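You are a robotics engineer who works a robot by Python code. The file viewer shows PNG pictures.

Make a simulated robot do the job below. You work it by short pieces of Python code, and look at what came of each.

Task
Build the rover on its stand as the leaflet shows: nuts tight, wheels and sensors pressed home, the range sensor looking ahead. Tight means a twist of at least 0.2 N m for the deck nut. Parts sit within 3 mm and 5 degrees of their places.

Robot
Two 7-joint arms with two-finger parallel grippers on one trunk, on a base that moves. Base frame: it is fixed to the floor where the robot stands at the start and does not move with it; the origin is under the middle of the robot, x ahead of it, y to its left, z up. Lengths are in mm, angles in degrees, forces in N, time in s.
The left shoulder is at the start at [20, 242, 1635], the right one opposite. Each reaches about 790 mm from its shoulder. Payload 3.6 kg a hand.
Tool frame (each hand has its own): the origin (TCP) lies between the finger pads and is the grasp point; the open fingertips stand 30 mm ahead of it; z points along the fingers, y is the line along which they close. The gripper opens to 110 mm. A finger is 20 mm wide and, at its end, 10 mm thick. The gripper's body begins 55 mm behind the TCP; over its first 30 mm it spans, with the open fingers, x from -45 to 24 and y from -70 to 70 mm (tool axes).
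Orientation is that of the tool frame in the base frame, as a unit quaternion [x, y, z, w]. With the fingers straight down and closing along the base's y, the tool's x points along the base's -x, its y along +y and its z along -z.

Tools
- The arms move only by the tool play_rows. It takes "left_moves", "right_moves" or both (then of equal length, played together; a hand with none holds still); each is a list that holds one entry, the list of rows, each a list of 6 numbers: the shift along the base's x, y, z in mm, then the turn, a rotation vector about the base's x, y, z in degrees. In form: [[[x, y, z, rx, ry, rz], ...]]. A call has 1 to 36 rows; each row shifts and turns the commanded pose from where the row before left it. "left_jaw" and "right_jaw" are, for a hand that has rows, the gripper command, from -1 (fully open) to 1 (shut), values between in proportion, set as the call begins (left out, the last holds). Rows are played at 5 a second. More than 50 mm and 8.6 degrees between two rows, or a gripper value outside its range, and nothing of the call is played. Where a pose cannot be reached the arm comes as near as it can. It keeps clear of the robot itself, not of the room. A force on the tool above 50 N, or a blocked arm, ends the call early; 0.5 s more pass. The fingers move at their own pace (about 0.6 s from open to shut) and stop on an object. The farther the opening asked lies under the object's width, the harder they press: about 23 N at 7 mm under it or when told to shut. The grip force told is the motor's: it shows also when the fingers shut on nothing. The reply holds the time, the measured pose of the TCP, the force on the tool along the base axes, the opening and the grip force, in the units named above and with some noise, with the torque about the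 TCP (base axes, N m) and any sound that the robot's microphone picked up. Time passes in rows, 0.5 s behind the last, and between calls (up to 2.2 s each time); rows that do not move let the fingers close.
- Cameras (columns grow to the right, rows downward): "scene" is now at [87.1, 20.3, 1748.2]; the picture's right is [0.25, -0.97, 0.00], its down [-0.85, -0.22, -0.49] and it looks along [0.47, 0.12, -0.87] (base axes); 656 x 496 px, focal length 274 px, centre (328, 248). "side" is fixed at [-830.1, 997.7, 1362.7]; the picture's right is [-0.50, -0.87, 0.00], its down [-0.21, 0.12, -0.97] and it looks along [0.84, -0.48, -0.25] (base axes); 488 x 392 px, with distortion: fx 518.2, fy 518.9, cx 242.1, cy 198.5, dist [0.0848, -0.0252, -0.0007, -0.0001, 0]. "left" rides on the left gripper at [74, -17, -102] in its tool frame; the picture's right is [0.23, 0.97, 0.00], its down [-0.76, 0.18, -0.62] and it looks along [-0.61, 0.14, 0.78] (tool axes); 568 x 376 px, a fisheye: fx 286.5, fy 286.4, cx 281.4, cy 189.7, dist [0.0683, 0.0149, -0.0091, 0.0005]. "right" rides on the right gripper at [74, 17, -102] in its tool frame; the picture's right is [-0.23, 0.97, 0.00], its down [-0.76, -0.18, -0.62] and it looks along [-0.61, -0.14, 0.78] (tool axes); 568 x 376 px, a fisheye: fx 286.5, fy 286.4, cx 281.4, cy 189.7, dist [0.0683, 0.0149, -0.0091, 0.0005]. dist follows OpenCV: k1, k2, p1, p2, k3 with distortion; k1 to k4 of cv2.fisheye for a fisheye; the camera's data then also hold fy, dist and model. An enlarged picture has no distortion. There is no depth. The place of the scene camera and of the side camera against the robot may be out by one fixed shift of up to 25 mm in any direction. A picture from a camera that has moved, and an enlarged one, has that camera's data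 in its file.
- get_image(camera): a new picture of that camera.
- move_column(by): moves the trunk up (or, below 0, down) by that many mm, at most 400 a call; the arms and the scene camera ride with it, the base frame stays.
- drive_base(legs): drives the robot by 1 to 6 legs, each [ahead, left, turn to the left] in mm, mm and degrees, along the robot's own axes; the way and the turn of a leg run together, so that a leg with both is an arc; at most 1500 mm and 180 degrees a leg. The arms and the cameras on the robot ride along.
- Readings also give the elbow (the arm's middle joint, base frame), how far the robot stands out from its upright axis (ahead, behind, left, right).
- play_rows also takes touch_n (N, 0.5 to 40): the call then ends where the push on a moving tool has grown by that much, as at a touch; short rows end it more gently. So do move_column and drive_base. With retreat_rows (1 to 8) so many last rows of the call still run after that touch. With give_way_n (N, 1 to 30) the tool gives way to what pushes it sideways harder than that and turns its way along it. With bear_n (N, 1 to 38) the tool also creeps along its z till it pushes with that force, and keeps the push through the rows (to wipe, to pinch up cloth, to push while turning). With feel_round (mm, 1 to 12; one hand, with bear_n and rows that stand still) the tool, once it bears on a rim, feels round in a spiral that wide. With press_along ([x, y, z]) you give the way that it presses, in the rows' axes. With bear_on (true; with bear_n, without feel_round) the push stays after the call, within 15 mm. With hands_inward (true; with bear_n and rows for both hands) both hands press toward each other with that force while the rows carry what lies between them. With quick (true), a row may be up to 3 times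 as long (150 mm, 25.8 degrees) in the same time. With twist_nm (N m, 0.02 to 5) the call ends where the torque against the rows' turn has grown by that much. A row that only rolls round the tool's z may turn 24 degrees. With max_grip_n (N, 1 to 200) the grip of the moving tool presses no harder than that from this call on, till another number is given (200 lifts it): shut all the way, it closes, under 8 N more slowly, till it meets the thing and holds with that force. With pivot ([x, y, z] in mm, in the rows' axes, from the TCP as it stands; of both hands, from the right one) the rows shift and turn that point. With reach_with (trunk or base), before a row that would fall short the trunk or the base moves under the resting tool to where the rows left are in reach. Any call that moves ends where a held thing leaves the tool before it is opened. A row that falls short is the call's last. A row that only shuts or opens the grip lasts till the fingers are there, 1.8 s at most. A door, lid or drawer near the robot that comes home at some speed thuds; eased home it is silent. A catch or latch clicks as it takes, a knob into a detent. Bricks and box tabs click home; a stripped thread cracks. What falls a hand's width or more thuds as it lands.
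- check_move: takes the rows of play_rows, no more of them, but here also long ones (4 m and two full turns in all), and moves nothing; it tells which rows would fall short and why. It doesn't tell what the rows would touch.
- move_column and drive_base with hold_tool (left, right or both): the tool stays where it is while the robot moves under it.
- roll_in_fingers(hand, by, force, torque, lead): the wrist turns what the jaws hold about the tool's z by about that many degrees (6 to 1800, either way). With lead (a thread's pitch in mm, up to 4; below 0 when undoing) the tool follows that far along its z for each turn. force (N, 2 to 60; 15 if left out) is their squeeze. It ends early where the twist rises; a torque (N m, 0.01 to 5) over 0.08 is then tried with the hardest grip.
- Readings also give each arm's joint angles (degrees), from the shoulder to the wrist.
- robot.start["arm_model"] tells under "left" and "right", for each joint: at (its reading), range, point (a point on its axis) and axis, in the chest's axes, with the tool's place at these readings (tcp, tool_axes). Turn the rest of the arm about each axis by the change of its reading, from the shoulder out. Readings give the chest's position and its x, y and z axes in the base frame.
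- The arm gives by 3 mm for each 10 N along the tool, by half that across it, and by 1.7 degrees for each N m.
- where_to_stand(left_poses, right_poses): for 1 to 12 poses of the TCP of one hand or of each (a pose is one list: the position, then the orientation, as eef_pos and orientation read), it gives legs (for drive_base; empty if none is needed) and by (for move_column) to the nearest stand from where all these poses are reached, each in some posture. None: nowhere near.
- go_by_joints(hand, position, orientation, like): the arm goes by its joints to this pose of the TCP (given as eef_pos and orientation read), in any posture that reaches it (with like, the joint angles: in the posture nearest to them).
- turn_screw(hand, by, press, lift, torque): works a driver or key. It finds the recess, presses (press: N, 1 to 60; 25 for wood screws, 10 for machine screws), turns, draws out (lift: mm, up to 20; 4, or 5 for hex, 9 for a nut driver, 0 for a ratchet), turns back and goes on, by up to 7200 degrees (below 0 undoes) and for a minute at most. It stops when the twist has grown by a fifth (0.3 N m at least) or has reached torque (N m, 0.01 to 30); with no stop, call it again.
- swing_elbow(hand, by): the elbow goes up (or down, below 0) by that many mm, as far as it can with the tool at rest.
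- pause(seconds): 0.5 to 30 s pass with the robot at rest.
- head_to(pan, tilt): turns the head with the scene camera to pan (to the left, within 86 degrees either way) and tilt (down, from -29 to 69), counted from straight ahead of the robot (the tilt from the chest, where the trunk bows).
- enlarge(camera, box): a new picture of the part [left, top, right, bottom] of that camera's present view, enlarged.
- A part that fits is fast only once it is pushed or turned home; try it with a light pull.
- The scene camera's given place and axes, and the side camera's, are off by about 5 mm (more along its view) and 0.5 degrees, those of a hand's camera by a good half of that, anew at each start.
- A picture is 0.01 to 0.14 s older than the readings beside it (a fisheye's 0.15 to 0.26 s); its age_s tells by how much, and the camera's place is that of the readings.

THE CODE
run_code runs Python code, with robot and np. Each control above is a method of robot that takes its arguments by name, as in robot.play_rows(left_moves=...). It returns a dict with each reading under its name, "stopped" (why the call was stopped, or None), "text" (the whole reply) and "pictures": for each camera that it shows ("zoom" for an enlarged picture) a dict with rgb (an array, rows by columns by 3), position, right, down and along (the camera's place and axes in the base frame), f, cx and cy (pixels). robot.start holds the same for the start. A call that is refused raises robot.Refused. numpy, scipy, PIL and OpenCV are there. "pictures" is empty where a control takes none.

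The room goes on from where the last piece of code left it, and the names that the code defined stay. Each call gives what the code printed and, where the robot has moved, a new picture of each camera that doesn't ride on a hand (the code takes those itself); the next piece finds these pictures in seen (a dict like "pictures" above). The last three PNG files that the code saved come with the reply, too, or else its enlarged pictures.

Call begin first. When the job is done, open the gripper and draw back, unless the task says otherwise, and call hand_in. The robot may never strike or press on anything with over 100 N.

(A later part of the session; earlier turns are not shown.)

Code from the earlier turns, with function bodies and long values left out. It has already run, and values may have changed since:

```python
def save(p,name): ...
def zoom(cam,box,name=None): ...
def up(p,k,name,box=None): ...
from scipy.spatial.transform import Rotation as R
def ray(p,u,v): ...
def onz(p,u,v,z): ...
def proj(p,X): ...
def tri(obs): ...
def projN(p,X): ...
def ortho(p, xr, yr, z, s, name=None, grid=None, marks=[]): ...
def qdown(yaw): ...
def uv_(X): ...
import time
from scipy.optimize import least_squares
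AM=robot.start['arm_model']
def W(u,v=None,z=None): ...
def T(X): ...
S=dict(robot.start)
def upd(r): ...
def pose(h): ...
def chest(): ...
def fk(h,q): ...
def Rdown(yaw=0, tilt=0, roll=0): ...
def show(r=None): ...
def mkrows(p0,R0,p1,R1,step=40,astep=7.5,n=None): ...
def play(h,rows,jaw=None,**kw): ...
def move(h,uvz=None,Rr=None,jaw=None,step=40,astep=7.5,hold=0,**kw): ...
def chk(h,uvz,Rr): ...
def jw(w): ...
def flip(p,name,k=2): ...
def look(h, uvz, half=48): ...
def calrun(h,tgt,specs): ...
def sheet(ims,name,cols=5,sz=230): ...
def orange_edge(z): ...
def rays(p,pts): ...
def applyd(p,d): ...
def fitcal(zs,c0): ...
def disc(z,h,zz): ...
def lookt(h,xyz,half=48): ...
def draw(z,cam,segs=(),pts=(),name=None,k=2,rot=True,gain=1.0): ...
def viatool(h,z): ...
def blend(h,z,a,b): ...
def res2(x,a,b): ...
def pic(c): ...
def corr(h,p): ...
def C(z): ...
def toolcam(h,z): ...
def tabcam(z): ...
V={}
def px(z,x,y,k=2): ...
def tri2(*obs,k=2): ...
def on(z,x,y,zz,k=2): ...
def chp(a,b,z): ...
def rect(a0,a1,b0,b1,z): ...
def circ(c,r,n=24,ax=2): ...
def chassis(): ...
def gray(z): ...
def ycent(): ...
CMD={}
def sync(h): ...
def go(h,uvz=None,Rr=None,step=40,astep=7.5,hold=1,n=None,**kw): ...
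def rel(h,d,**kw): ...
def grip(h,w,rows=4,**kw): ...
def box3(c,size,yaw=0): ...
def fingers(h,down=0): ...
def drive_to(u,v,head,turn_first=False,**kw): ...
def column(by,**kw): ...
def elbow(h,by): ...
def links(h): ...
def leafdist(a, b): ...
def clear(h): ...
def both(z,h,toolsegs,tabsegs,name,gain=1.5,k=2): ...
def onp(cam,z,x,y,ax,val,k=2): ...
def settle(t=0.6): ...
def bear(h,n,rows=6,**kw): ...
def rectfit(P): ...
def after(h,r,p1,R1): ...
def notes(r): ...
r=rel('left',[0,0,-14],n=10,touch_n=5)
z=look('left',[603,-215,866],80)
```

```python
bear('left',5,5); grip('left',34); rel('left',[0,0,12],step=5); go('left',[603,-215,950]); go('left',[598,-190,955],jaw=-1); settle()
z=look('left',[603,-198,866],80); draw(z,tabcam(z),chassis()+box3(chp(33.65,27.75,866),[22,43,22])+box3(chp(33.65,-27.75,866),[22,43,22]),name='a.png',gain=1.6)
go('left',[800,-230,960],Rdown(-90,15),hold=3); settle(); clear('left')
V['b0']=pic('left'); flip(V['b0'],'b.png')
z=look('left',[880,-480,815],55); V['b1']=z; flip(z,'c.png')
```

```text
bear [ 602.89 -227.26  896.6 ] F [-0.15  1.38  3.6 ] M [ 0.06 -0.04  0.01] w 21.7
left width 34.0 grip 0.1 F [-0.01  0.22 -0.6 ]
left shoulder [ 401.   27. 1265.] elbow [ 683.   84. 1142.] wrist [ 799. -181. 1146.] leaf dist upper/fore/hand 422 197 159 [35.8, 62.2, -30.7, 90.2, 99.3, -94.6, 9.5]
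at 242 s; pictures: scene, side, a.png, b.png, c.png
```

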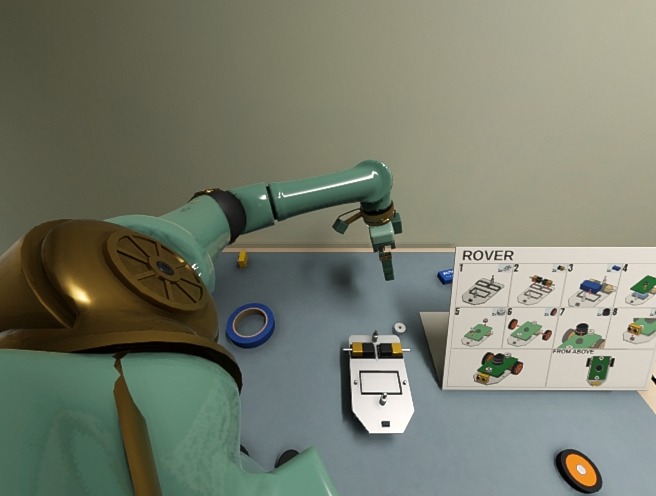

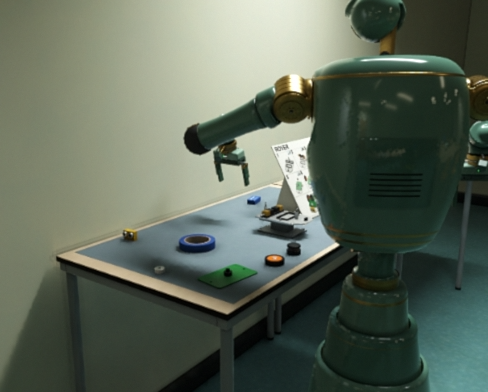

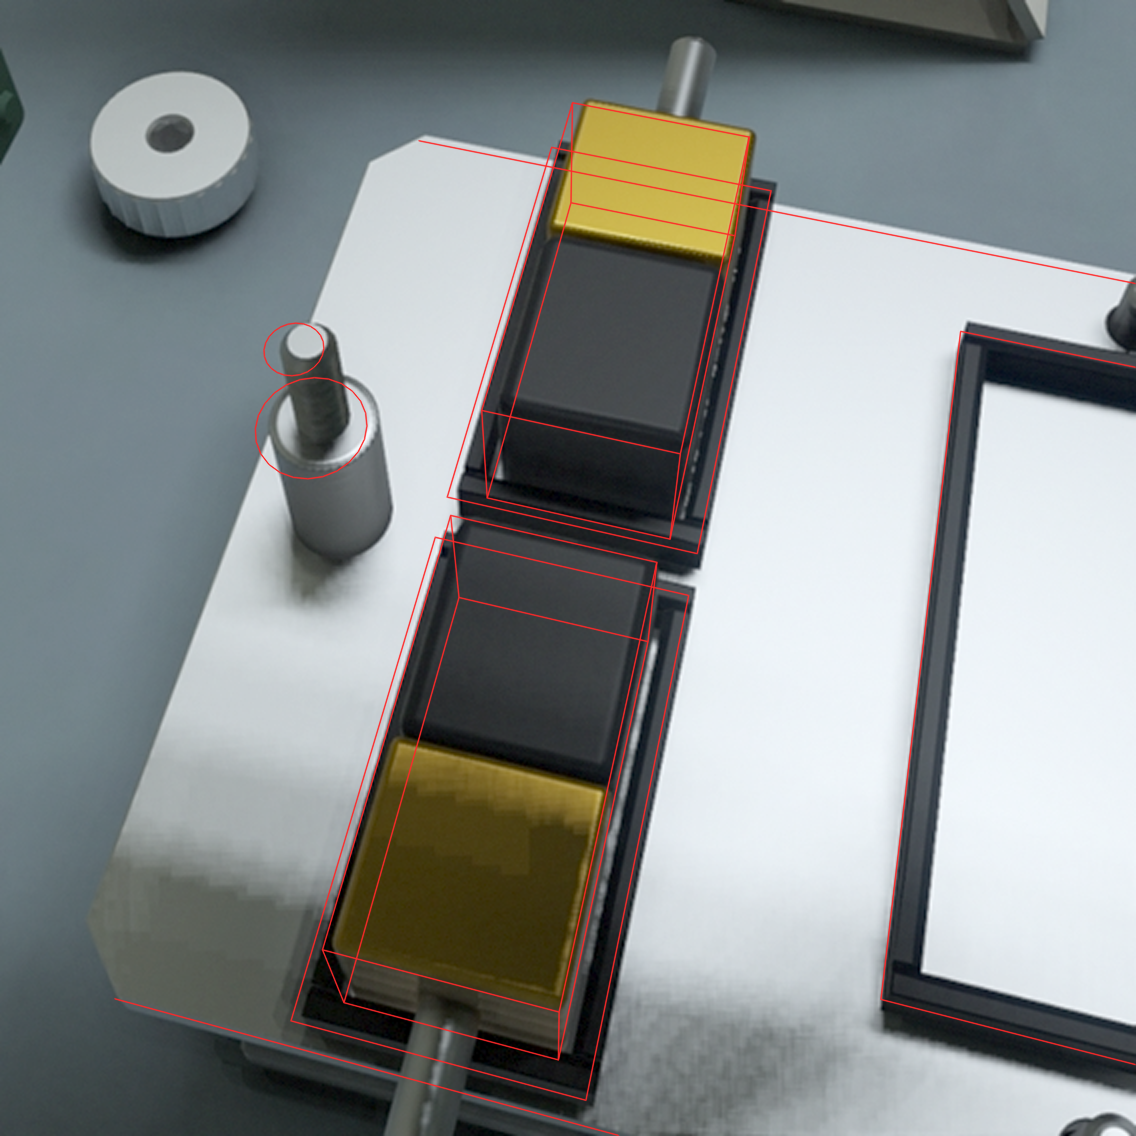

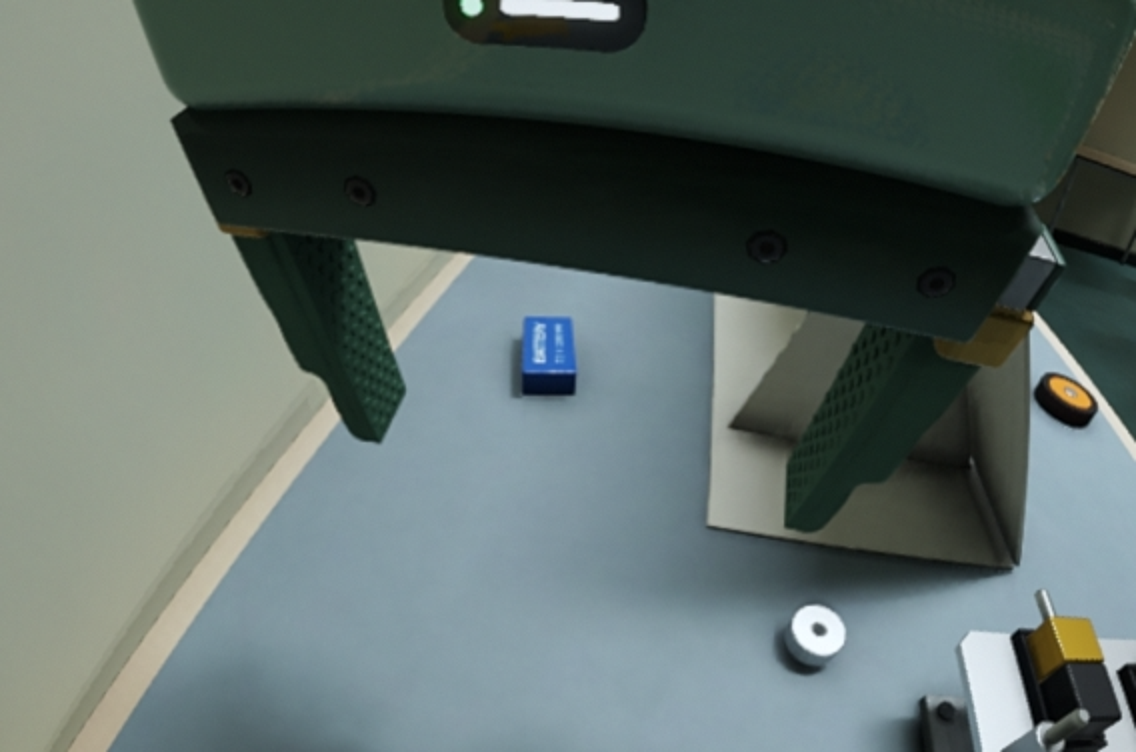

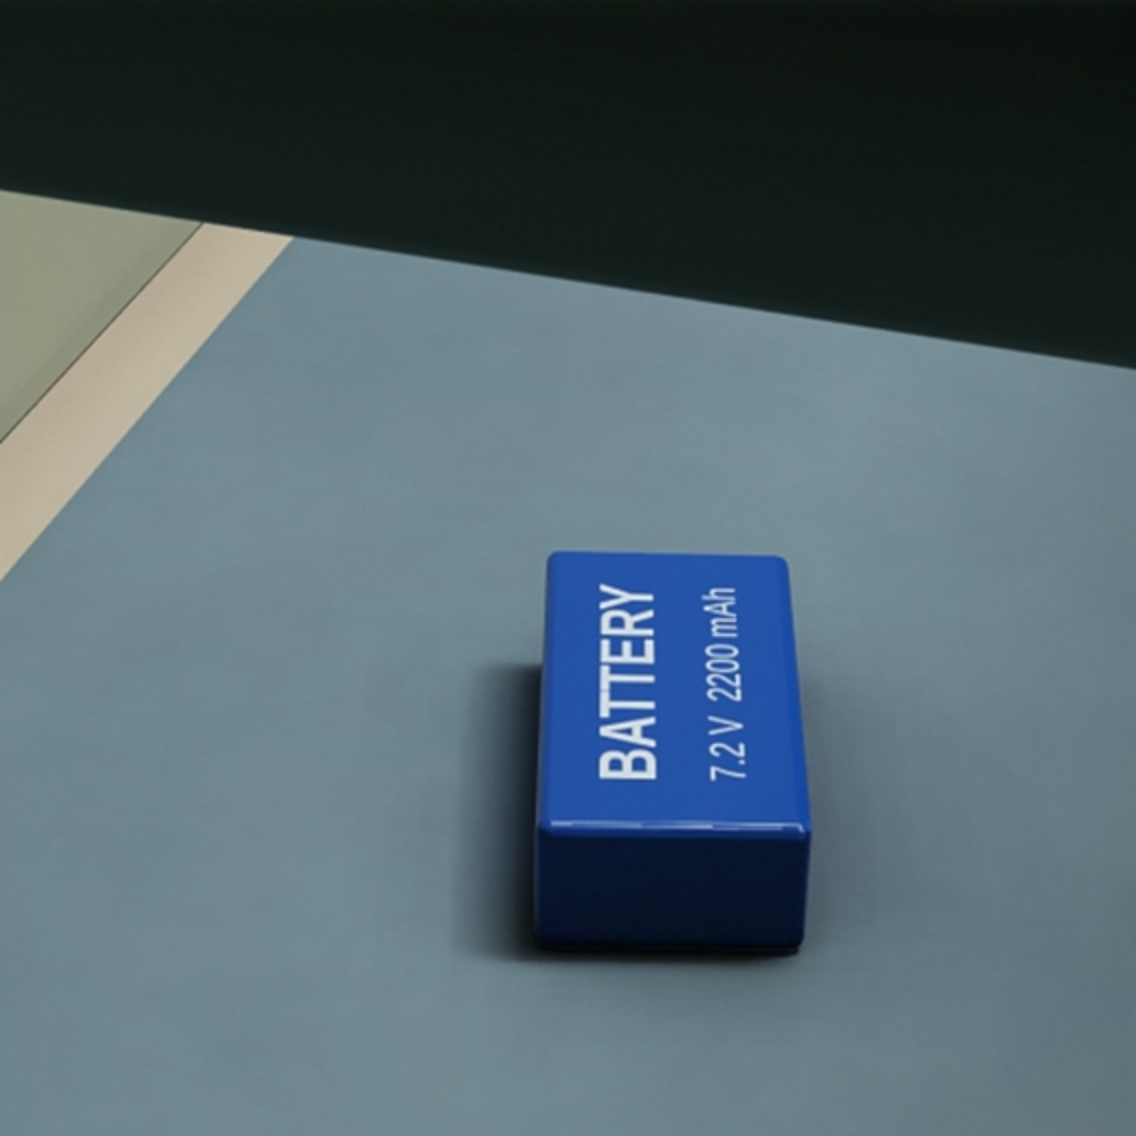

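```python
z=V['b1']
a,b=on(z,534,945,800),on(z,803,950,800); print(a,b)
for H in(820,822): c,y=rectfit([on(z,549,551,H),on(z,786,557,H),on(z,811,832,H),on(z,537,829,H)]); print(on(z,537,829,H))
BAT=(c,y)
c_,A_=chest(); b_=S['robot x, y, heading']; print(R.from_euler('z',-b_[2],degrees=True).apply(c_-[b_[0],b_[1],0]),np.degrees(np.arcsin(-A_[2,0])))
G=np.array([[549+151*s,v,800+265*s] for s in np.linspace(0,1,30) for v in np.linspace(-332,-745,60)])
def ld(a,b):
    d=b-a; t=np.clip((G-a)@d/(d@d),0,1); return np.linalg.norm(G-a-t[:,None]*d,axis=1).min()
def shoulder(u,v,hd,cz,side=1):
    ah=19.6+max(0,(1450-cz))*0.16; return np.array([u,v,0])+R.from_euler('z',hd,degrees=True).apply([ah,242*side,cz])
w=np.array([c[0],c[1],1031.])
for hd in(-58,-75,-90):
  for cz in(1266,1320):
    for v in(-380,-450,-520):
        s=shoulder(168,v,hd,cz); D=np.linalg.norm(w-s)
        if D>600: print(hd,cz,v,'far',round(D)); continue
        a=(313.4**2-289.4**2+D*D)/(2*D); r=np.sqrt(313.4**2-a*a); n=(w-s)/D; e1=np.array([0,0,1.])-n[2]*n; e1/=np.linalg.norm(e1); e2=np.cross(e1,n)
        print(hd,cz,v,s.round(),round(D),[round(ld(s+a*n+r*(np.cos(t)*e1+np.sin(t)*e2),w)) for t in np.radians([0,30,60,90,120])])
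```

```text
[ 867.45 -412.92  800.  ] [ 832.87 -421.96  800.  ]
centre [ 858.68 -449.46  820.  ] size 67.6 35.1 yaw -74.9 -74.7
[ 866.85 -412.07  820.  ]
centre [ 858.01 -446.58  822.  ] size 67.0 34.7 yaw -74.9 -74.7
[ 866.11 -409.53  822.  ]
[  29.39    2.83 1266.2 ] 4.9507841071233605
-58 1266 -380 [ 399. -293. 1266.] 538 [111, 112, 96, 61, 24]
-58 1266 -450 [ 399. -363. 1266.] 522 [117, 115, 95, 52, 6]
-58 1266 -520 [ 399. -433. 1266.] 516 [119, 113, 89, 43, 3]
-58 1320 -380 [ 395. -286. 1320.] 569 [104, 104, 92, 66, 33]
-58 1320 -450 [ 395. -356. 1320.] 554 [113, 111, 94, 62, 24]
-58 1320 -520 [ 395. -426. 1320.] 546 [116, 111, 91, 57, 18]
-75 1266 -380 [ 414. -365. 1266.] 509 [123, 121, 102, 58, 15]
-75 1266 -450 [ 414. -435. 1266.] 502 [125, 119, 95, 45, 0]
-75 1266 -520 [ 414. -505. 1266.] 505 [124, 114, 85, 38, 2]
-75 1320 -380 [ 412. -356. 1320.] 539 [121, 120, 103, 67, 21]
-75 1320 -450 [ 412. -426. 1320.] 532 [124, 119, 98, 60, 16]
-75 1320 -520 [ 412. -496. 1320.] 534 [123, 114, 91, 53, 13]
-90 1266 -380 [ 410. -429. 1266.] 506 [124, 118, 94, 45, 1]
-90 1266 -450 [ 410. -499. 1266.] 509 [123, 113, 85, 38, 2]
-90 1266 -520 [ 410. -569. 1266.] 521 [119, 105, 75, 33, 3]
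-90 1320 -380 [ 410. -420. 1320.] 534 [123, 118, 98, 60, 16]
-90 1320 -450 [ 410. -490. 1320.] 535 [123, 114, 91, 53, 13]
-90 1320 -520 [ 410. -560. 1320.] 545 [118, 107, 82, 48, 13]
at 242 s; pictures: none, as the robot has not moved
```

```python
go('left',[780,-50,980],Rdown(-30)); go('left',[770,130,970],Rdown(15.2)); elbow('left',200); clear('left')
drive_to(168,-375,-58); clear('left'); upd(robot.head_to(pan=50,tilt=42))
def creep(h,uvz,Rr=None,step=45,mind=80,minel=None,**kw):
    p0=T(CMD[h][0]); n=int(np.ceil(np.linalg.norm(np.array(uvz)-p0)/step))
    for i in range(1,n+1):
        r=go(h,p0+(np.array(uvz)-p0)*i/n,Rr,step=25,**kw); s,e,w=links(h)
        if r['stopped']: return False
        if minel and e[2]<minel: elbow(h,80); s,e,w=links(h)
        d=min(ld(s,e),ld(e,w))
        if d<mind: print('too near',d); clear(h); return False
    clear(h); return True
creep('left',[858,-260,940],minel=1270) and creep('left',[858,-360,925],minel=1260)
```

```text
> left hand out of reach, approached as far as the arm can: row 1
left shoulder [ 400.   28. 1265.] elbow [ 646.  143. 1423.] wrist [ 772.  131. 1162.] leaf dist upper/fore/hand 509 479 468 [-3.0, 125.8, -66.6, 108.4, 153.9, -24.2, 33.2]
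left shoulder [ 402. -283. 1263.] elbow [ 647. -167. 1421.] wrist [ 773. -178. 1161.] leaf dist upper/fore/hand 342 195 170 [-2.9, 125.7, -66.6, 108.3, 153.8, -24.2, 33.3]
left shoulder [ 402. -282. 1265.] elbow [ 686. -175. 1345.] wrist [ 859. -259. 1129.] leaf dist upper/fore/hand 301 184 175 [-19.1, 111.2, -33.7, 86.5, 139.9, -44.1, 59.4]
left shoulder [ 402. -281. 1264.] elbow [ 705. -240. 1331.] wrist [ 857. -359. 1115.] leaf dist upper/fore/hand 272 157 157 [-46.0, 117.4, -5.0, 84.1, 138.9, -44.0, 71.9]
at 259 s; pictures: scene, side
```

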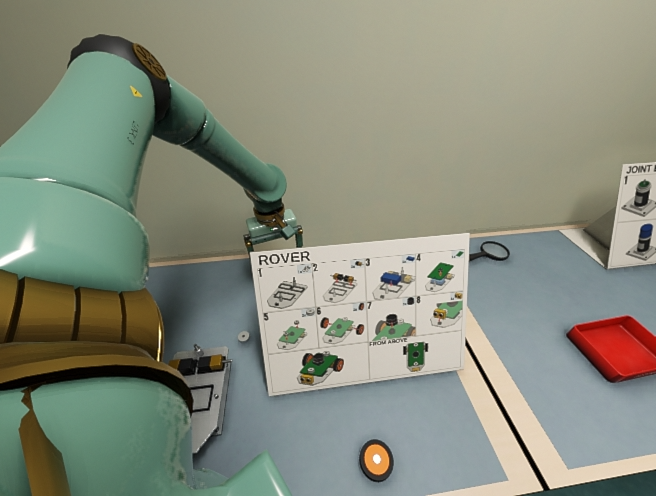

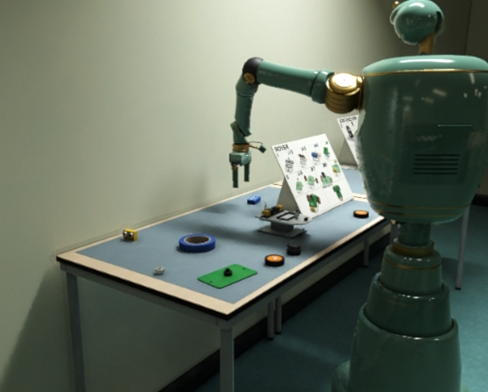

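```python
c,y=np.array([858.7,-449.5,820]),15.2
creep('left',[c[0],c[1],915],minel=1250) and creep('left',[c[0],c[1],872],minel=1200,jaw=jw(92)); settle()
z=look('left',[c[0],c[1],815],95); V['b2']=z; draw(z,tabcam(z),box3([c[0],c[1],810],[35,68,20],y)+fingers('left',22),name='a.png',gain=1.4);
```

```text
left shoulder [ 402. -281. 1264.] elbow [ 710. -312. 1314.] wrist [ 859. -449. 1106.] leaf dist upper/fore/hand 245 153 159 [-62.3, 127.9, 10.0, 75.1, 146.6, -46.5, 75.9]
left off by 18.6 mm 0.2 deg [ 858.07 -449.47  890.6 ]
  > left hand out of reach, approached as far as the arm can: row 2 (row 2: joint 1, 5 at its end (1 is at the shoulder); short by 19.0 mm and 0.0 degrees)
left shoulder [ 402. -282. 1269.] elbow [ 706. -350. 1308.] wrist [ 857. -449. 1082.] leaf dist upper/fore/hand 240 140 157 [-67.6, 135.2, 2.0, 72.3, 163.4, -38.6, 62.5]
at 264 s; pictures: scene, side, a.png
```

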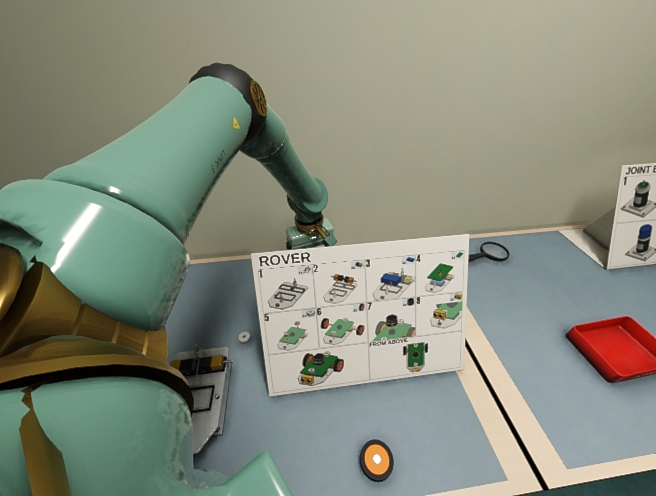

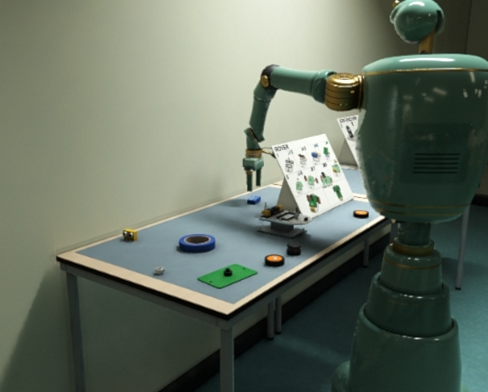

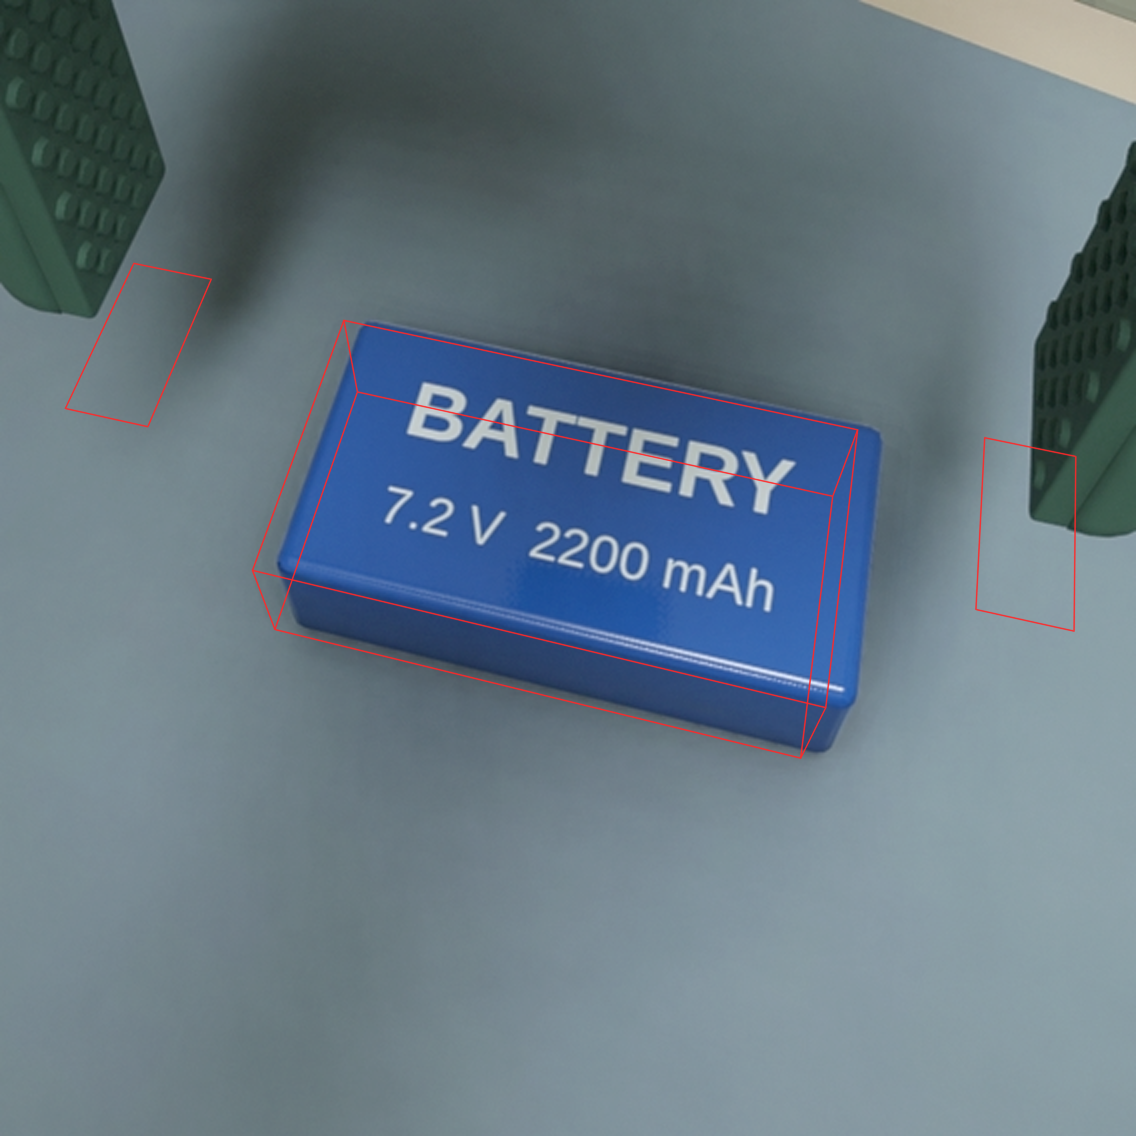

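```python
z=V['b2']; c,y=rectfit([on(z,362,318,820),on(z,883,428,820),on(z,855,708,820),on(z,275,570,820)])
elbow('left',-35); clear('left')
print(chk('left',[c[0],c[1],838],Rdown(y)))
```

```text
centre [ 860.2  -452.05  820.  ] size 35.3 68.7 yaw 15.6 15.3
  > left hand out of reach, approached as far as the arm can: row 1
left shoulder [ 402. -282. 1269.] elbow [ 706. -350. 1308.] wrist [ 857. -449. 1082.] leaf dist upper/fore/hand 240 140 157 [-67.6, 135.2, 2.0, 72.3, 163.4, -38.6, 62.5]
left hand would fall short: row 1 (row 1: joint 1, 5 at its end (1 is at the shoulder); short by 52.0 mm and 0.0 degrees; another posture of the arm reaches the last pose; with reach_with the robot looks for a place from which the rows are in reach)
at 265 s; pictures: scene, side
```

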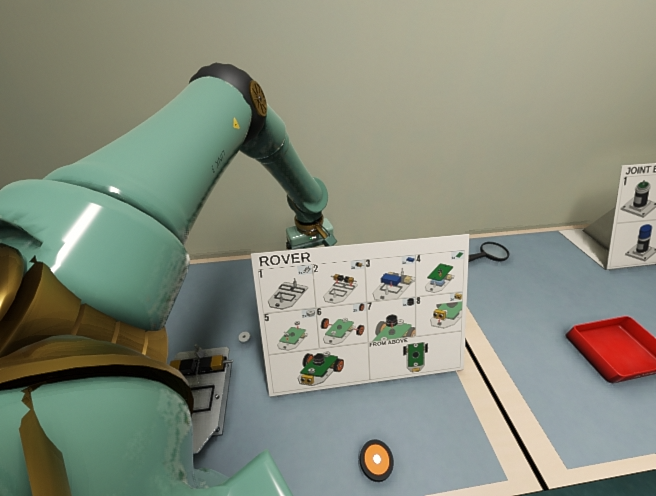

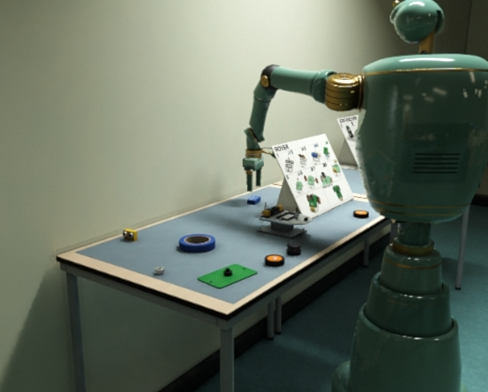

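```python
def chest_at(u,v,hd,cz):
    bow=max(0,(1463-cz))*0.025; Rz=R.from_euler('z',hd+24,degrees=True)
    return W(u,v,0)+Rz.apply([340*np.sin(np.radians(bow)),2,cz]),(Rz*R.from_euler('y',bow,degrees=True)).as_matrix()
def ikall(h,uvz,Rr,ch=None,n=40,seed=0,margin=4):
    c,A=chest() if ch is None else ch; P=A.T@(W(uvz)-c); Rm=A.T@Rr.as_matrix(); rg=np.array(AM[h]['range']); lo,hi=rg[:,0]+margin,rg[:,1]-margin; rs=np.random.RandomState(seed); out=[]
    def f(q):
        p,M,_=fk(h,q); return np.r_[p-P,200*R.from_matrix(M@Rm.T).as_rotvec()]
    for i in range(n):
        s=least_squares(f,lo+(hi-lo)*(.1+.8*rs.rand(7)),bounds=(lo,hi),max_nfev=40)
        if s.cost<.3:
            pts=np.array([T(c+A@p) for p in fk(h,s.x)[2]]); out.append((s.x,pts[1],pts[3],pts[5]))
    return out
t0=time.time()
for st in[None,(168,-400,-45,1266),(168,-450,-35,1266)]:
    print(st)
    o=ikall('left',[860.2,-452,838],Rdown(15.4),None if st is None else chest_at(*st),n=30)
    for q,s,e,w in sorted(o,key=lambda a:-ld(a[2],a[3]))[:9]: print(q.round(),e.round(),round(ld(e,w)))
print(time.time()-t0)
```

```text
None
[  91.   55. -143.   62.  -70.   48. -127.] [ 712. -311. 1233.] 108
[  91.   55. -143.   62.  -70.   48. -127.] [ 712. -311. 1233.] 108
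[  87.   58. -133.   62.  128.  -52.   82.] [ 712. -298. 1224.] 105
[  86.   58. -132.   62.  127.  -53.   83.] [ 712. -297. 1222.] 105
[  86.   58. -131.   62.  127.  -53.   83.] [ 712. -295. 1221.] 104
[  85.   59. -129.   62.  -83.   54. -125.] [ 712. -293. 1219.] 104
[  78.   61. -116.   62.  119.  -59.   87.] [ 709. -280. 1206.] 98
[  73.   62. -107.   62.  -98.   62. -125.] [ 707. -273. 1197.] 94
[  72.   62. -106.   62.  115.  -63.   89.] [ 707. -272. 1195.] 93
(168, -400, -45, 1266)
[  74.   44. -102.   48. -102.   70. -135.] [ 673. -283. 1170.] 67
[  87.    7.  140.   48. -106.  -59.   29.] [ 629. -435. 1201.] 66
[  70.   44.  -93.   48. -110.   74. -136.] [ 670. -279. 1160.] 61
[ 83.   3. 125.  48. -87. -66.  28.] [ 615. -446. 1181.] 54
[ 57.  42. -61.  48.  94. -87.  87.] [ 654. -272. 1122.] 33
[  56.   42.  -59.   48. -138.   87. -144.] [ 653. -272. 1121.] 32
[ 56.  42. -59.  48.  93. -88.  87.] [ 653. -273. 1120.] 32
[  56.   42.  -58.   48. -139.   88. -144.] [ 652. -273. 1119.] 31
[ 53.  40. -50.  48.  88. -91.  87.] [ 647. -274. 1110.] 23
(168, -450, -35, 1266)
[  78.   30. -118.   34.  -86.   68. -147.] [ 643. -324. 1170.] 57
[  74.   31. -104.   34.  121.  -73.   74.] [ 640. -317. 1159.] 50
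[ 73.  31. -99.  34. 117. -74.  74.] [ 639. -316. 1156.] 48
[ 81.   2. 128.  34. -96. -68.  35.] [ 611. -421. 1171.] 48
[  71.   31.  -92.   34. -111.   77. -148.] [ 637. -313. 1149.] 44
[ 67.  31. -80.  34. 103. -81.  76.] [ 633. -311. 1139.] 37
[ 76.  -1. 109.  34. -73. -75.  36.] [ 601. -426. 1153.] 36
[ 63.  30. -65.  34.  93. -86.  77.] [ 627. -312. 1127.] 29
[ 71.  -2.  93.  34. -56. -81.  38.] [ 594. -426. 1138.] 27
21.342110633850098
at 265 s; pictures: none, as the robot has not moved
```

```python
sync('left')
creep('left',[858,-449,925]) and creep('left',[850,-250,945]) and creep('left',[790,-170,960])
for i in range(4):
    elbow('left',-70); clear('left')
    if S['left_joint angles'][1]<75: break
```

```text
left shoulder [ 402. -282. 1267.] elbow [ 707. -323. 1328.] wrist [ 859. -447. 1115.] leaf dist upper/fore/hand 257 158 159 [-60.1, 130.9, 3.9, 76.1, 153.0, -43.8, 71.3]
left shoulder [ 403. -283. 1264.] elbow [ 680. -166. 1353.] wrist [ 851. -249. 1134.] leaf dist upper/fore/hand 308 185 172 [-12.1, 112.0, -40.6, 89.6, 138.3, -43.0, 59.5]
left shoulder [ 403. -283. 1264.] elbow [ 646. -137. 1399.] wrist [ 791. -170. 1151.] leaf dist upper/fore/hand 340 204 186 [6.4, 120.4, -69.7, 103.1, 141.9, -30.7, 44.1]
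left shoulder [ 402. -282. 1265.] elbow [ 599.  -48. 1333.] wrist [ 789. -169. 1151.] leaf dist upper/fore/hand 346 205 186 [57.2, 116.7, -93.8, 103.2, 115.4, -58.0, 70.7]
left shoulder [ 403. -282. 1266.] elbow [ 569.  -17. 1259.] wrist [ 790. -169. 1150.] leaf dist upper/fore/hand 342 205 186 [93.3, 120.3, -110.8, 103.0, 108.6, -80.5, 79.3]
left shoulder [ 402. -282. 1262.] elbow [ 549.  -13. 1198.] wrist [ 789. -168. 1151.] leaf dist upper/fore/hand 334 206 186 [113.9, 125.7, -116.5, 103.4, 106.8, -98.3, 84.2]
left shoulder [ 403. -282. 1263.] elbow [ 536.  -34. 1126.] wrist [ 790. -169. 1151.] leaf dist upper/fore/hand 316 205 186 [135.4, 133.0, -120.1, 103.3, 105.6, -120.0, 89.6]
at 281 s; pictures: scene, side
```

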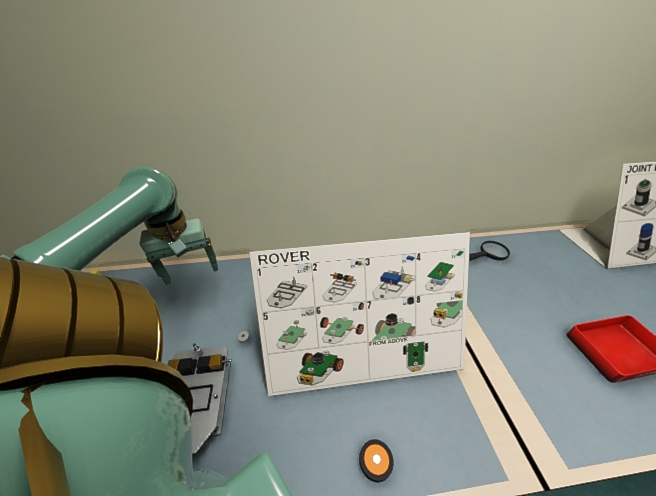

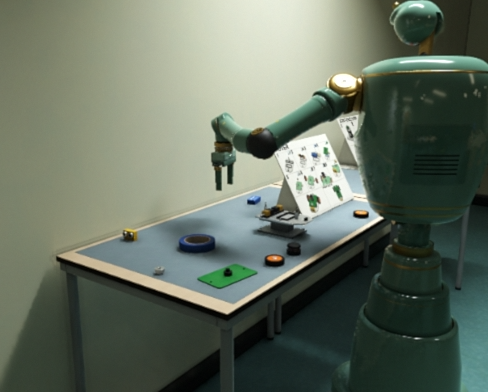

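```python
elbow('left',70); elbow('left',65); clear('left')
ok=creep('left',[855,-250,940]) and creep('left',[860,-330,925]) 
print(chk('left',[c[0],c[1],880],Rdown(y)))
```

```text
left shoulder [ 403. -283. 1266.] elbow [ 570.  -17. 1259.] wrist [ 790. -170. 1150.] leaf dist upper/fore/hand 341 204 186 [93.4, 120.4, -110.8, 103.1, 108.5, -80.8, 79.5]
left shoulder [ 403. -282. 1260.] elbow [ 646.  -84. 1252.] wrist [ 852. -247. 1132.] leaf dist upper/fore/hand 296 184 174 [91.3, 101.5, -111.2, 89.1, 112.8, -76.6, 81.7]
left shoulder [ 403. -282. 1261.] elbow [ 682. -141. 1247.] wrist [ 859. -329. 1116.] leaf dist upper/fore/hand 257 151 159 [88.5, 89.0, -110.7, 85.4, 112.8, -73.8, 89.4]
every row is in reach
at 289 s; pictures: scene, side
```

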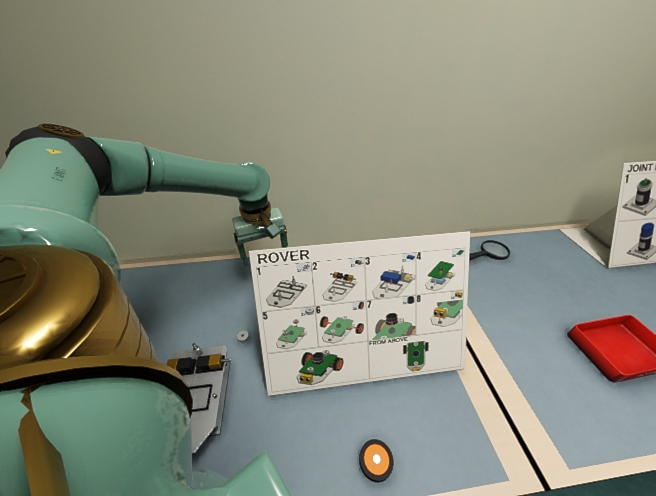

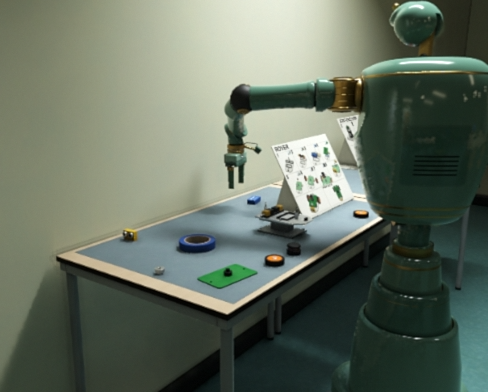

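```python
ok=creep('left',[c[0],c[1],910],Rdown(y),step=35,minel=1225,mind=95) and creep('left',[c[0],c[1],865],step=25,minel=1205,mind=90,jaw=jw(88)); settle()
z=look('left',[c[0],c[1],815],100); V['b2']=z; draw(z,tabcam(z),box3([c[0],c[1],810],[35,68.5,20],y)+fingers('left',15),name='a.png',gain=1.4);
print(chk('left',[c[0],c[1],838],Rdown(y)))
```

```text
left shoulder [ 403. -283. 1264.] elbow [ 713. -243. 1233.] wrist [ 862. -452. 1100.] leaf dist upper/fore/hand 190 134 162 [86.2, 69.3, -110.1, 73.6, 115.7, -73.0, 96.5]
left shoulder [ 403. -283. 1260.] elbow [ 713. -262. 1214.] wrist [ 861. -451. 1053.] leaf dist upper/fore/hand 165 110 161 [82.4, 65.1, -114.2, 68.1, 116.8, -64.6, 91.4]
every row is in reach
at 295 s; pictures: scene, side, a.png
```

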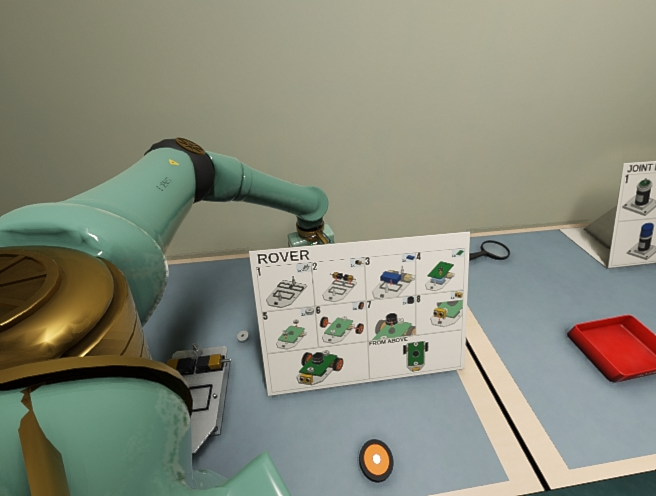

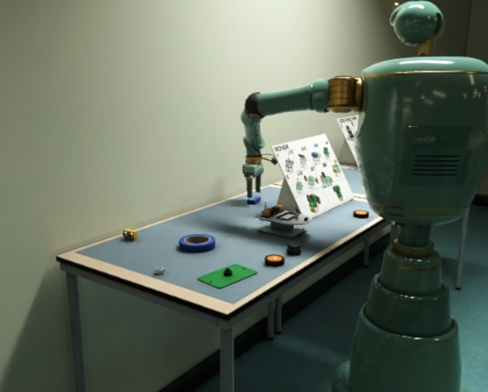

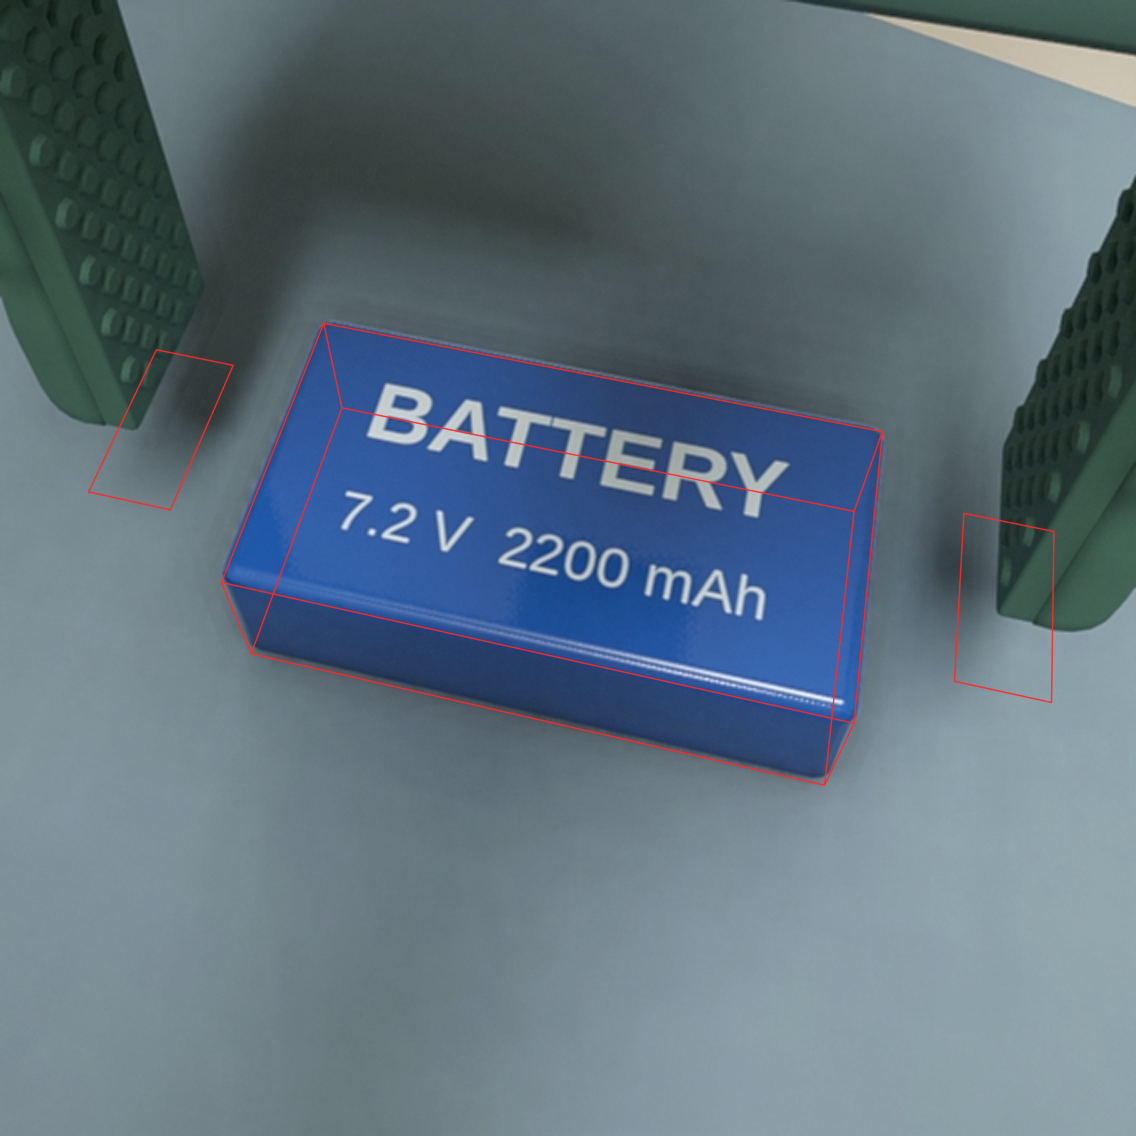

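```python
go('left',[c[0]+.3,c[1],840.5],step=10,touch_n=5); clear('left')
grip('left',None,rows=7,max_grip_n=22); print(T(pose('left')[0]))
ok=creep('left',[c[0],c[1],910],step=25,mind=88); settle(); print(S['left_grip_width'],S['left_contact_force'])
ok=ok and creep('left',[860,-330,930],mind=95) and creep('left',[850,-240,950]) and creep('left',[780,-170,965]); settle()
z=lookt('left',[0,0,28],110); V['h3']=z; draw(z,toolcam('left',z),box3([0,0,30.5],[35,68.5,20]),name='a.png',gain=1.4); show()
```

```text
left shoulder [ 403. -282. 1260.] elbow [ 711. -275. 1200.] wrist [ 863. -452. 1029.] leaf dist upper/fore/hand 147 98 167 [78.2, 62.2, -113.3, 63.3, 118.0, -61.5, 88.1]
left width 69.3 grip 22.9 F [1.02 0.31 0.9 ]
[ 861.8 -451.9  839.7]
left shoulder [ 403. -283. 1260.] elbow [ 713. -243. 1232.] wrist [ 863. -452. 1100.] leaf dist upper/fore/hand 190 134 163 [87.9, 69.4, -111.7, 73.8, 116.4, -73.1, 96.3]
69.3 [-0.6, -0.1, -0.9]
left shoulder [ 403. -283. 1260.] elbow [ 682. -141. 1246.] wrist [ 861. -329. 1118.] leaf dist upper/fore/hand 256 153 161 [87.8, 89.2, -109.5, 85.2, 113.3, -74.7, 88.9]
left shoulder [ 403. -282. 1263.] elbow [ 642.  -79. 1261.] wrist [ 851. -239. 1140.] leaf dist upper/fore/hand 303 191 176 [87.0, 102.9, -107.2, 89.9, 113.8, -76.9, 80.5]
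left shoulder [ 402. -282. 1262.] elbow [ 566.  -15. 1277.] wrist [ 779. -168. 1156.] leaf dist upper/fore/hand 346 203 181 [85.6, 121.2, -106.2, 106.1, 109.9, -77.2, 79.0]
left uvz [ 780.54 -169.75  964.5 ] z [-0.  0. -1.] y [-0.26  0.97  0.  ] F [ 0.22  0.01 -1.1 ] w 69.3 g 23.1 elb [ 567.  -18. 1278.]
right uvz [  29.3  -778.96  946.9 ] z [ 0.  0. -1.] y [0.84 0.54 0.  ] F [ 0.09 -0.04 -0.2 ] w 109.9 g 0.0 elb [-248. -734. 1210.]
base [ 172.6  -365.39] -57.3 chest z 1263.8 t 310.0
at 310 s; pictures: scene, side, a.png
```

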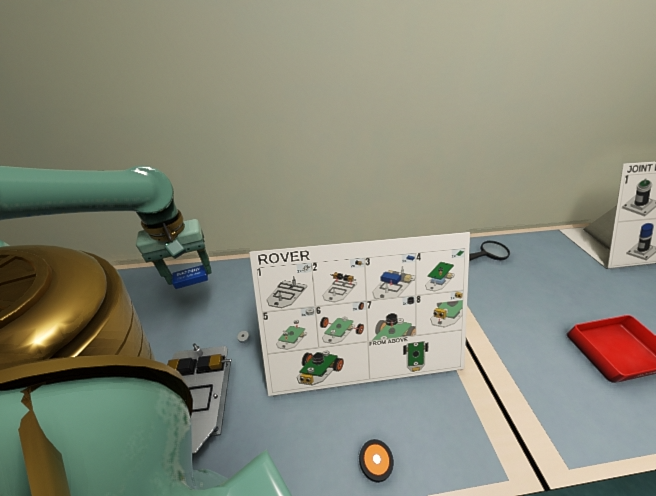

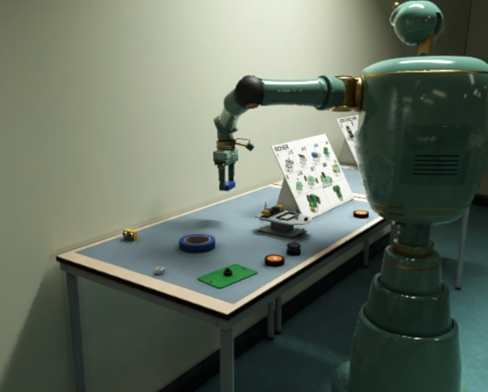

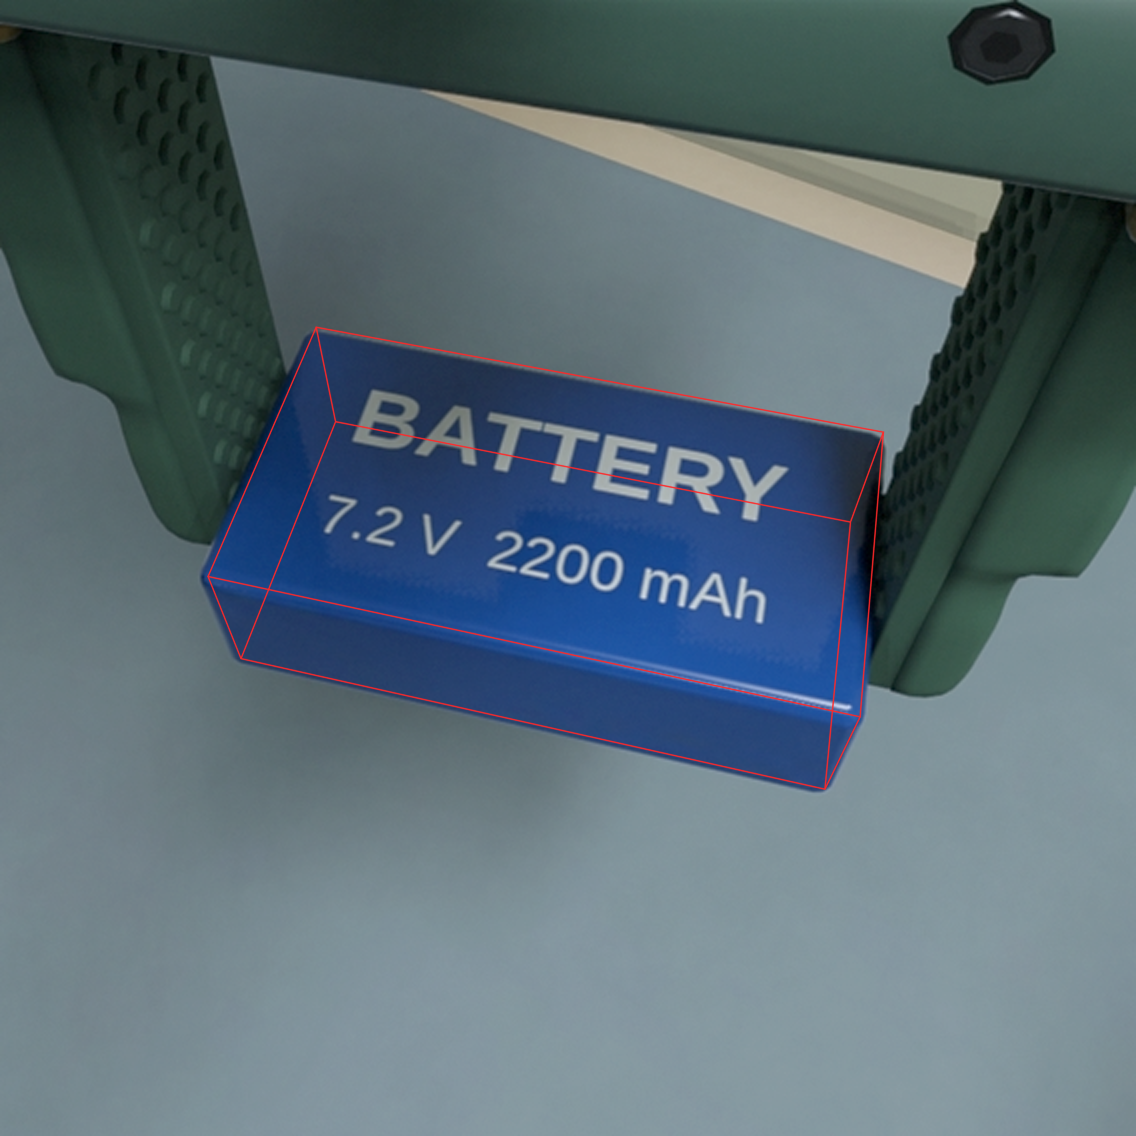

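```python
go('left',[720,-200,975],Rdown(-10))
drive_to(150,-215,-15); show(); clear('left'); upd(robot.head_to(pan=15,tilt=50))
go('left',[600,60,975],Rdown(10)); clear('left')
go('left',[542,-197.8,965],Rdown(0),hold=3); clear('left')
go('left',[542,-197.8,925],step=15,hold=2); settle()
z=look('left',[535,-198,866],125); both(z,'left',box3([0.5,0,30],[35.3,69.3,20]),chassis(),'a.png',gain=1.6); print(z['t'],T(CMD['left'][0])); show()
```

```text
left uvz [429.97 281.01 976.  ] z [-0.  0. -1.] y [-0.56  0.83  0.  ] F [ 0.37 -0.16 -1.6 ] w 69.3 g 22.7 elb [ 165.  306. 1280.]
right uvz [ 330.66 -611.02  947.9 ] z [-0.  0. -1.] y [0.23 0.97 0.  ] F [-0.69  0.42 -0.3 ] w 109.9 g 0.1 elb [ 102. -770. 1207.]
base [ 150.7  -219.14] -13.6 chest z 1266.4 t 314.7
left shoulder [ 256.    6. 1265.] elbow [ 164.  305. 1281.] wrist [ 429.  283. 1168.] leaf dist upper/fore/hand 591 678 642 [86.3, 126.1, -106.3, 122.4, 104.2, -80.0, 67.6]
left shoulder [ 257.    5. 1266.] elbow [ 416.  274. 1247.] wrist [ 598.   63. 1166.] leaf dist upper/fore/hand 590 421 397 [86.2, 78.1, -99.8, 117.9, 105.5, -88.6, 91.2]
left shoulder [ 257.    5. 1263.] elbow [ 559.   81. 1225.] wrist [ 543. -199. 1156.] leaf dist upper/fore/hand 465 225 158 [88.5, 33.0, -103.4, 116.2, 105.1, -92.5, 126.8]
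[ 542.54 -197.11  924.46] [ 542.1  -197.66  924.73]
left uvz [ 542.45 -197.29  924.3 ] z [-0.  0. -1.] y [-0.  1.  0.] F [ 0.59 -0.15 -1.  ] w 69.3 g 23.1 elb [ 554.   80. 1197.]
right uvz [ 332.   -612.93  947.  ] z [-0.  0. -1.] y [0.24 0.97 0.  ] F [ 0.46 -0.2  -0.4 ] w 109.9 g 0.0 elb [  98. -771. 1207.]
base [ 150.7  -219.14] -13.7 chest z 1264.3 t 323.8
at 324 s; pictures: scene, side, a.png
```

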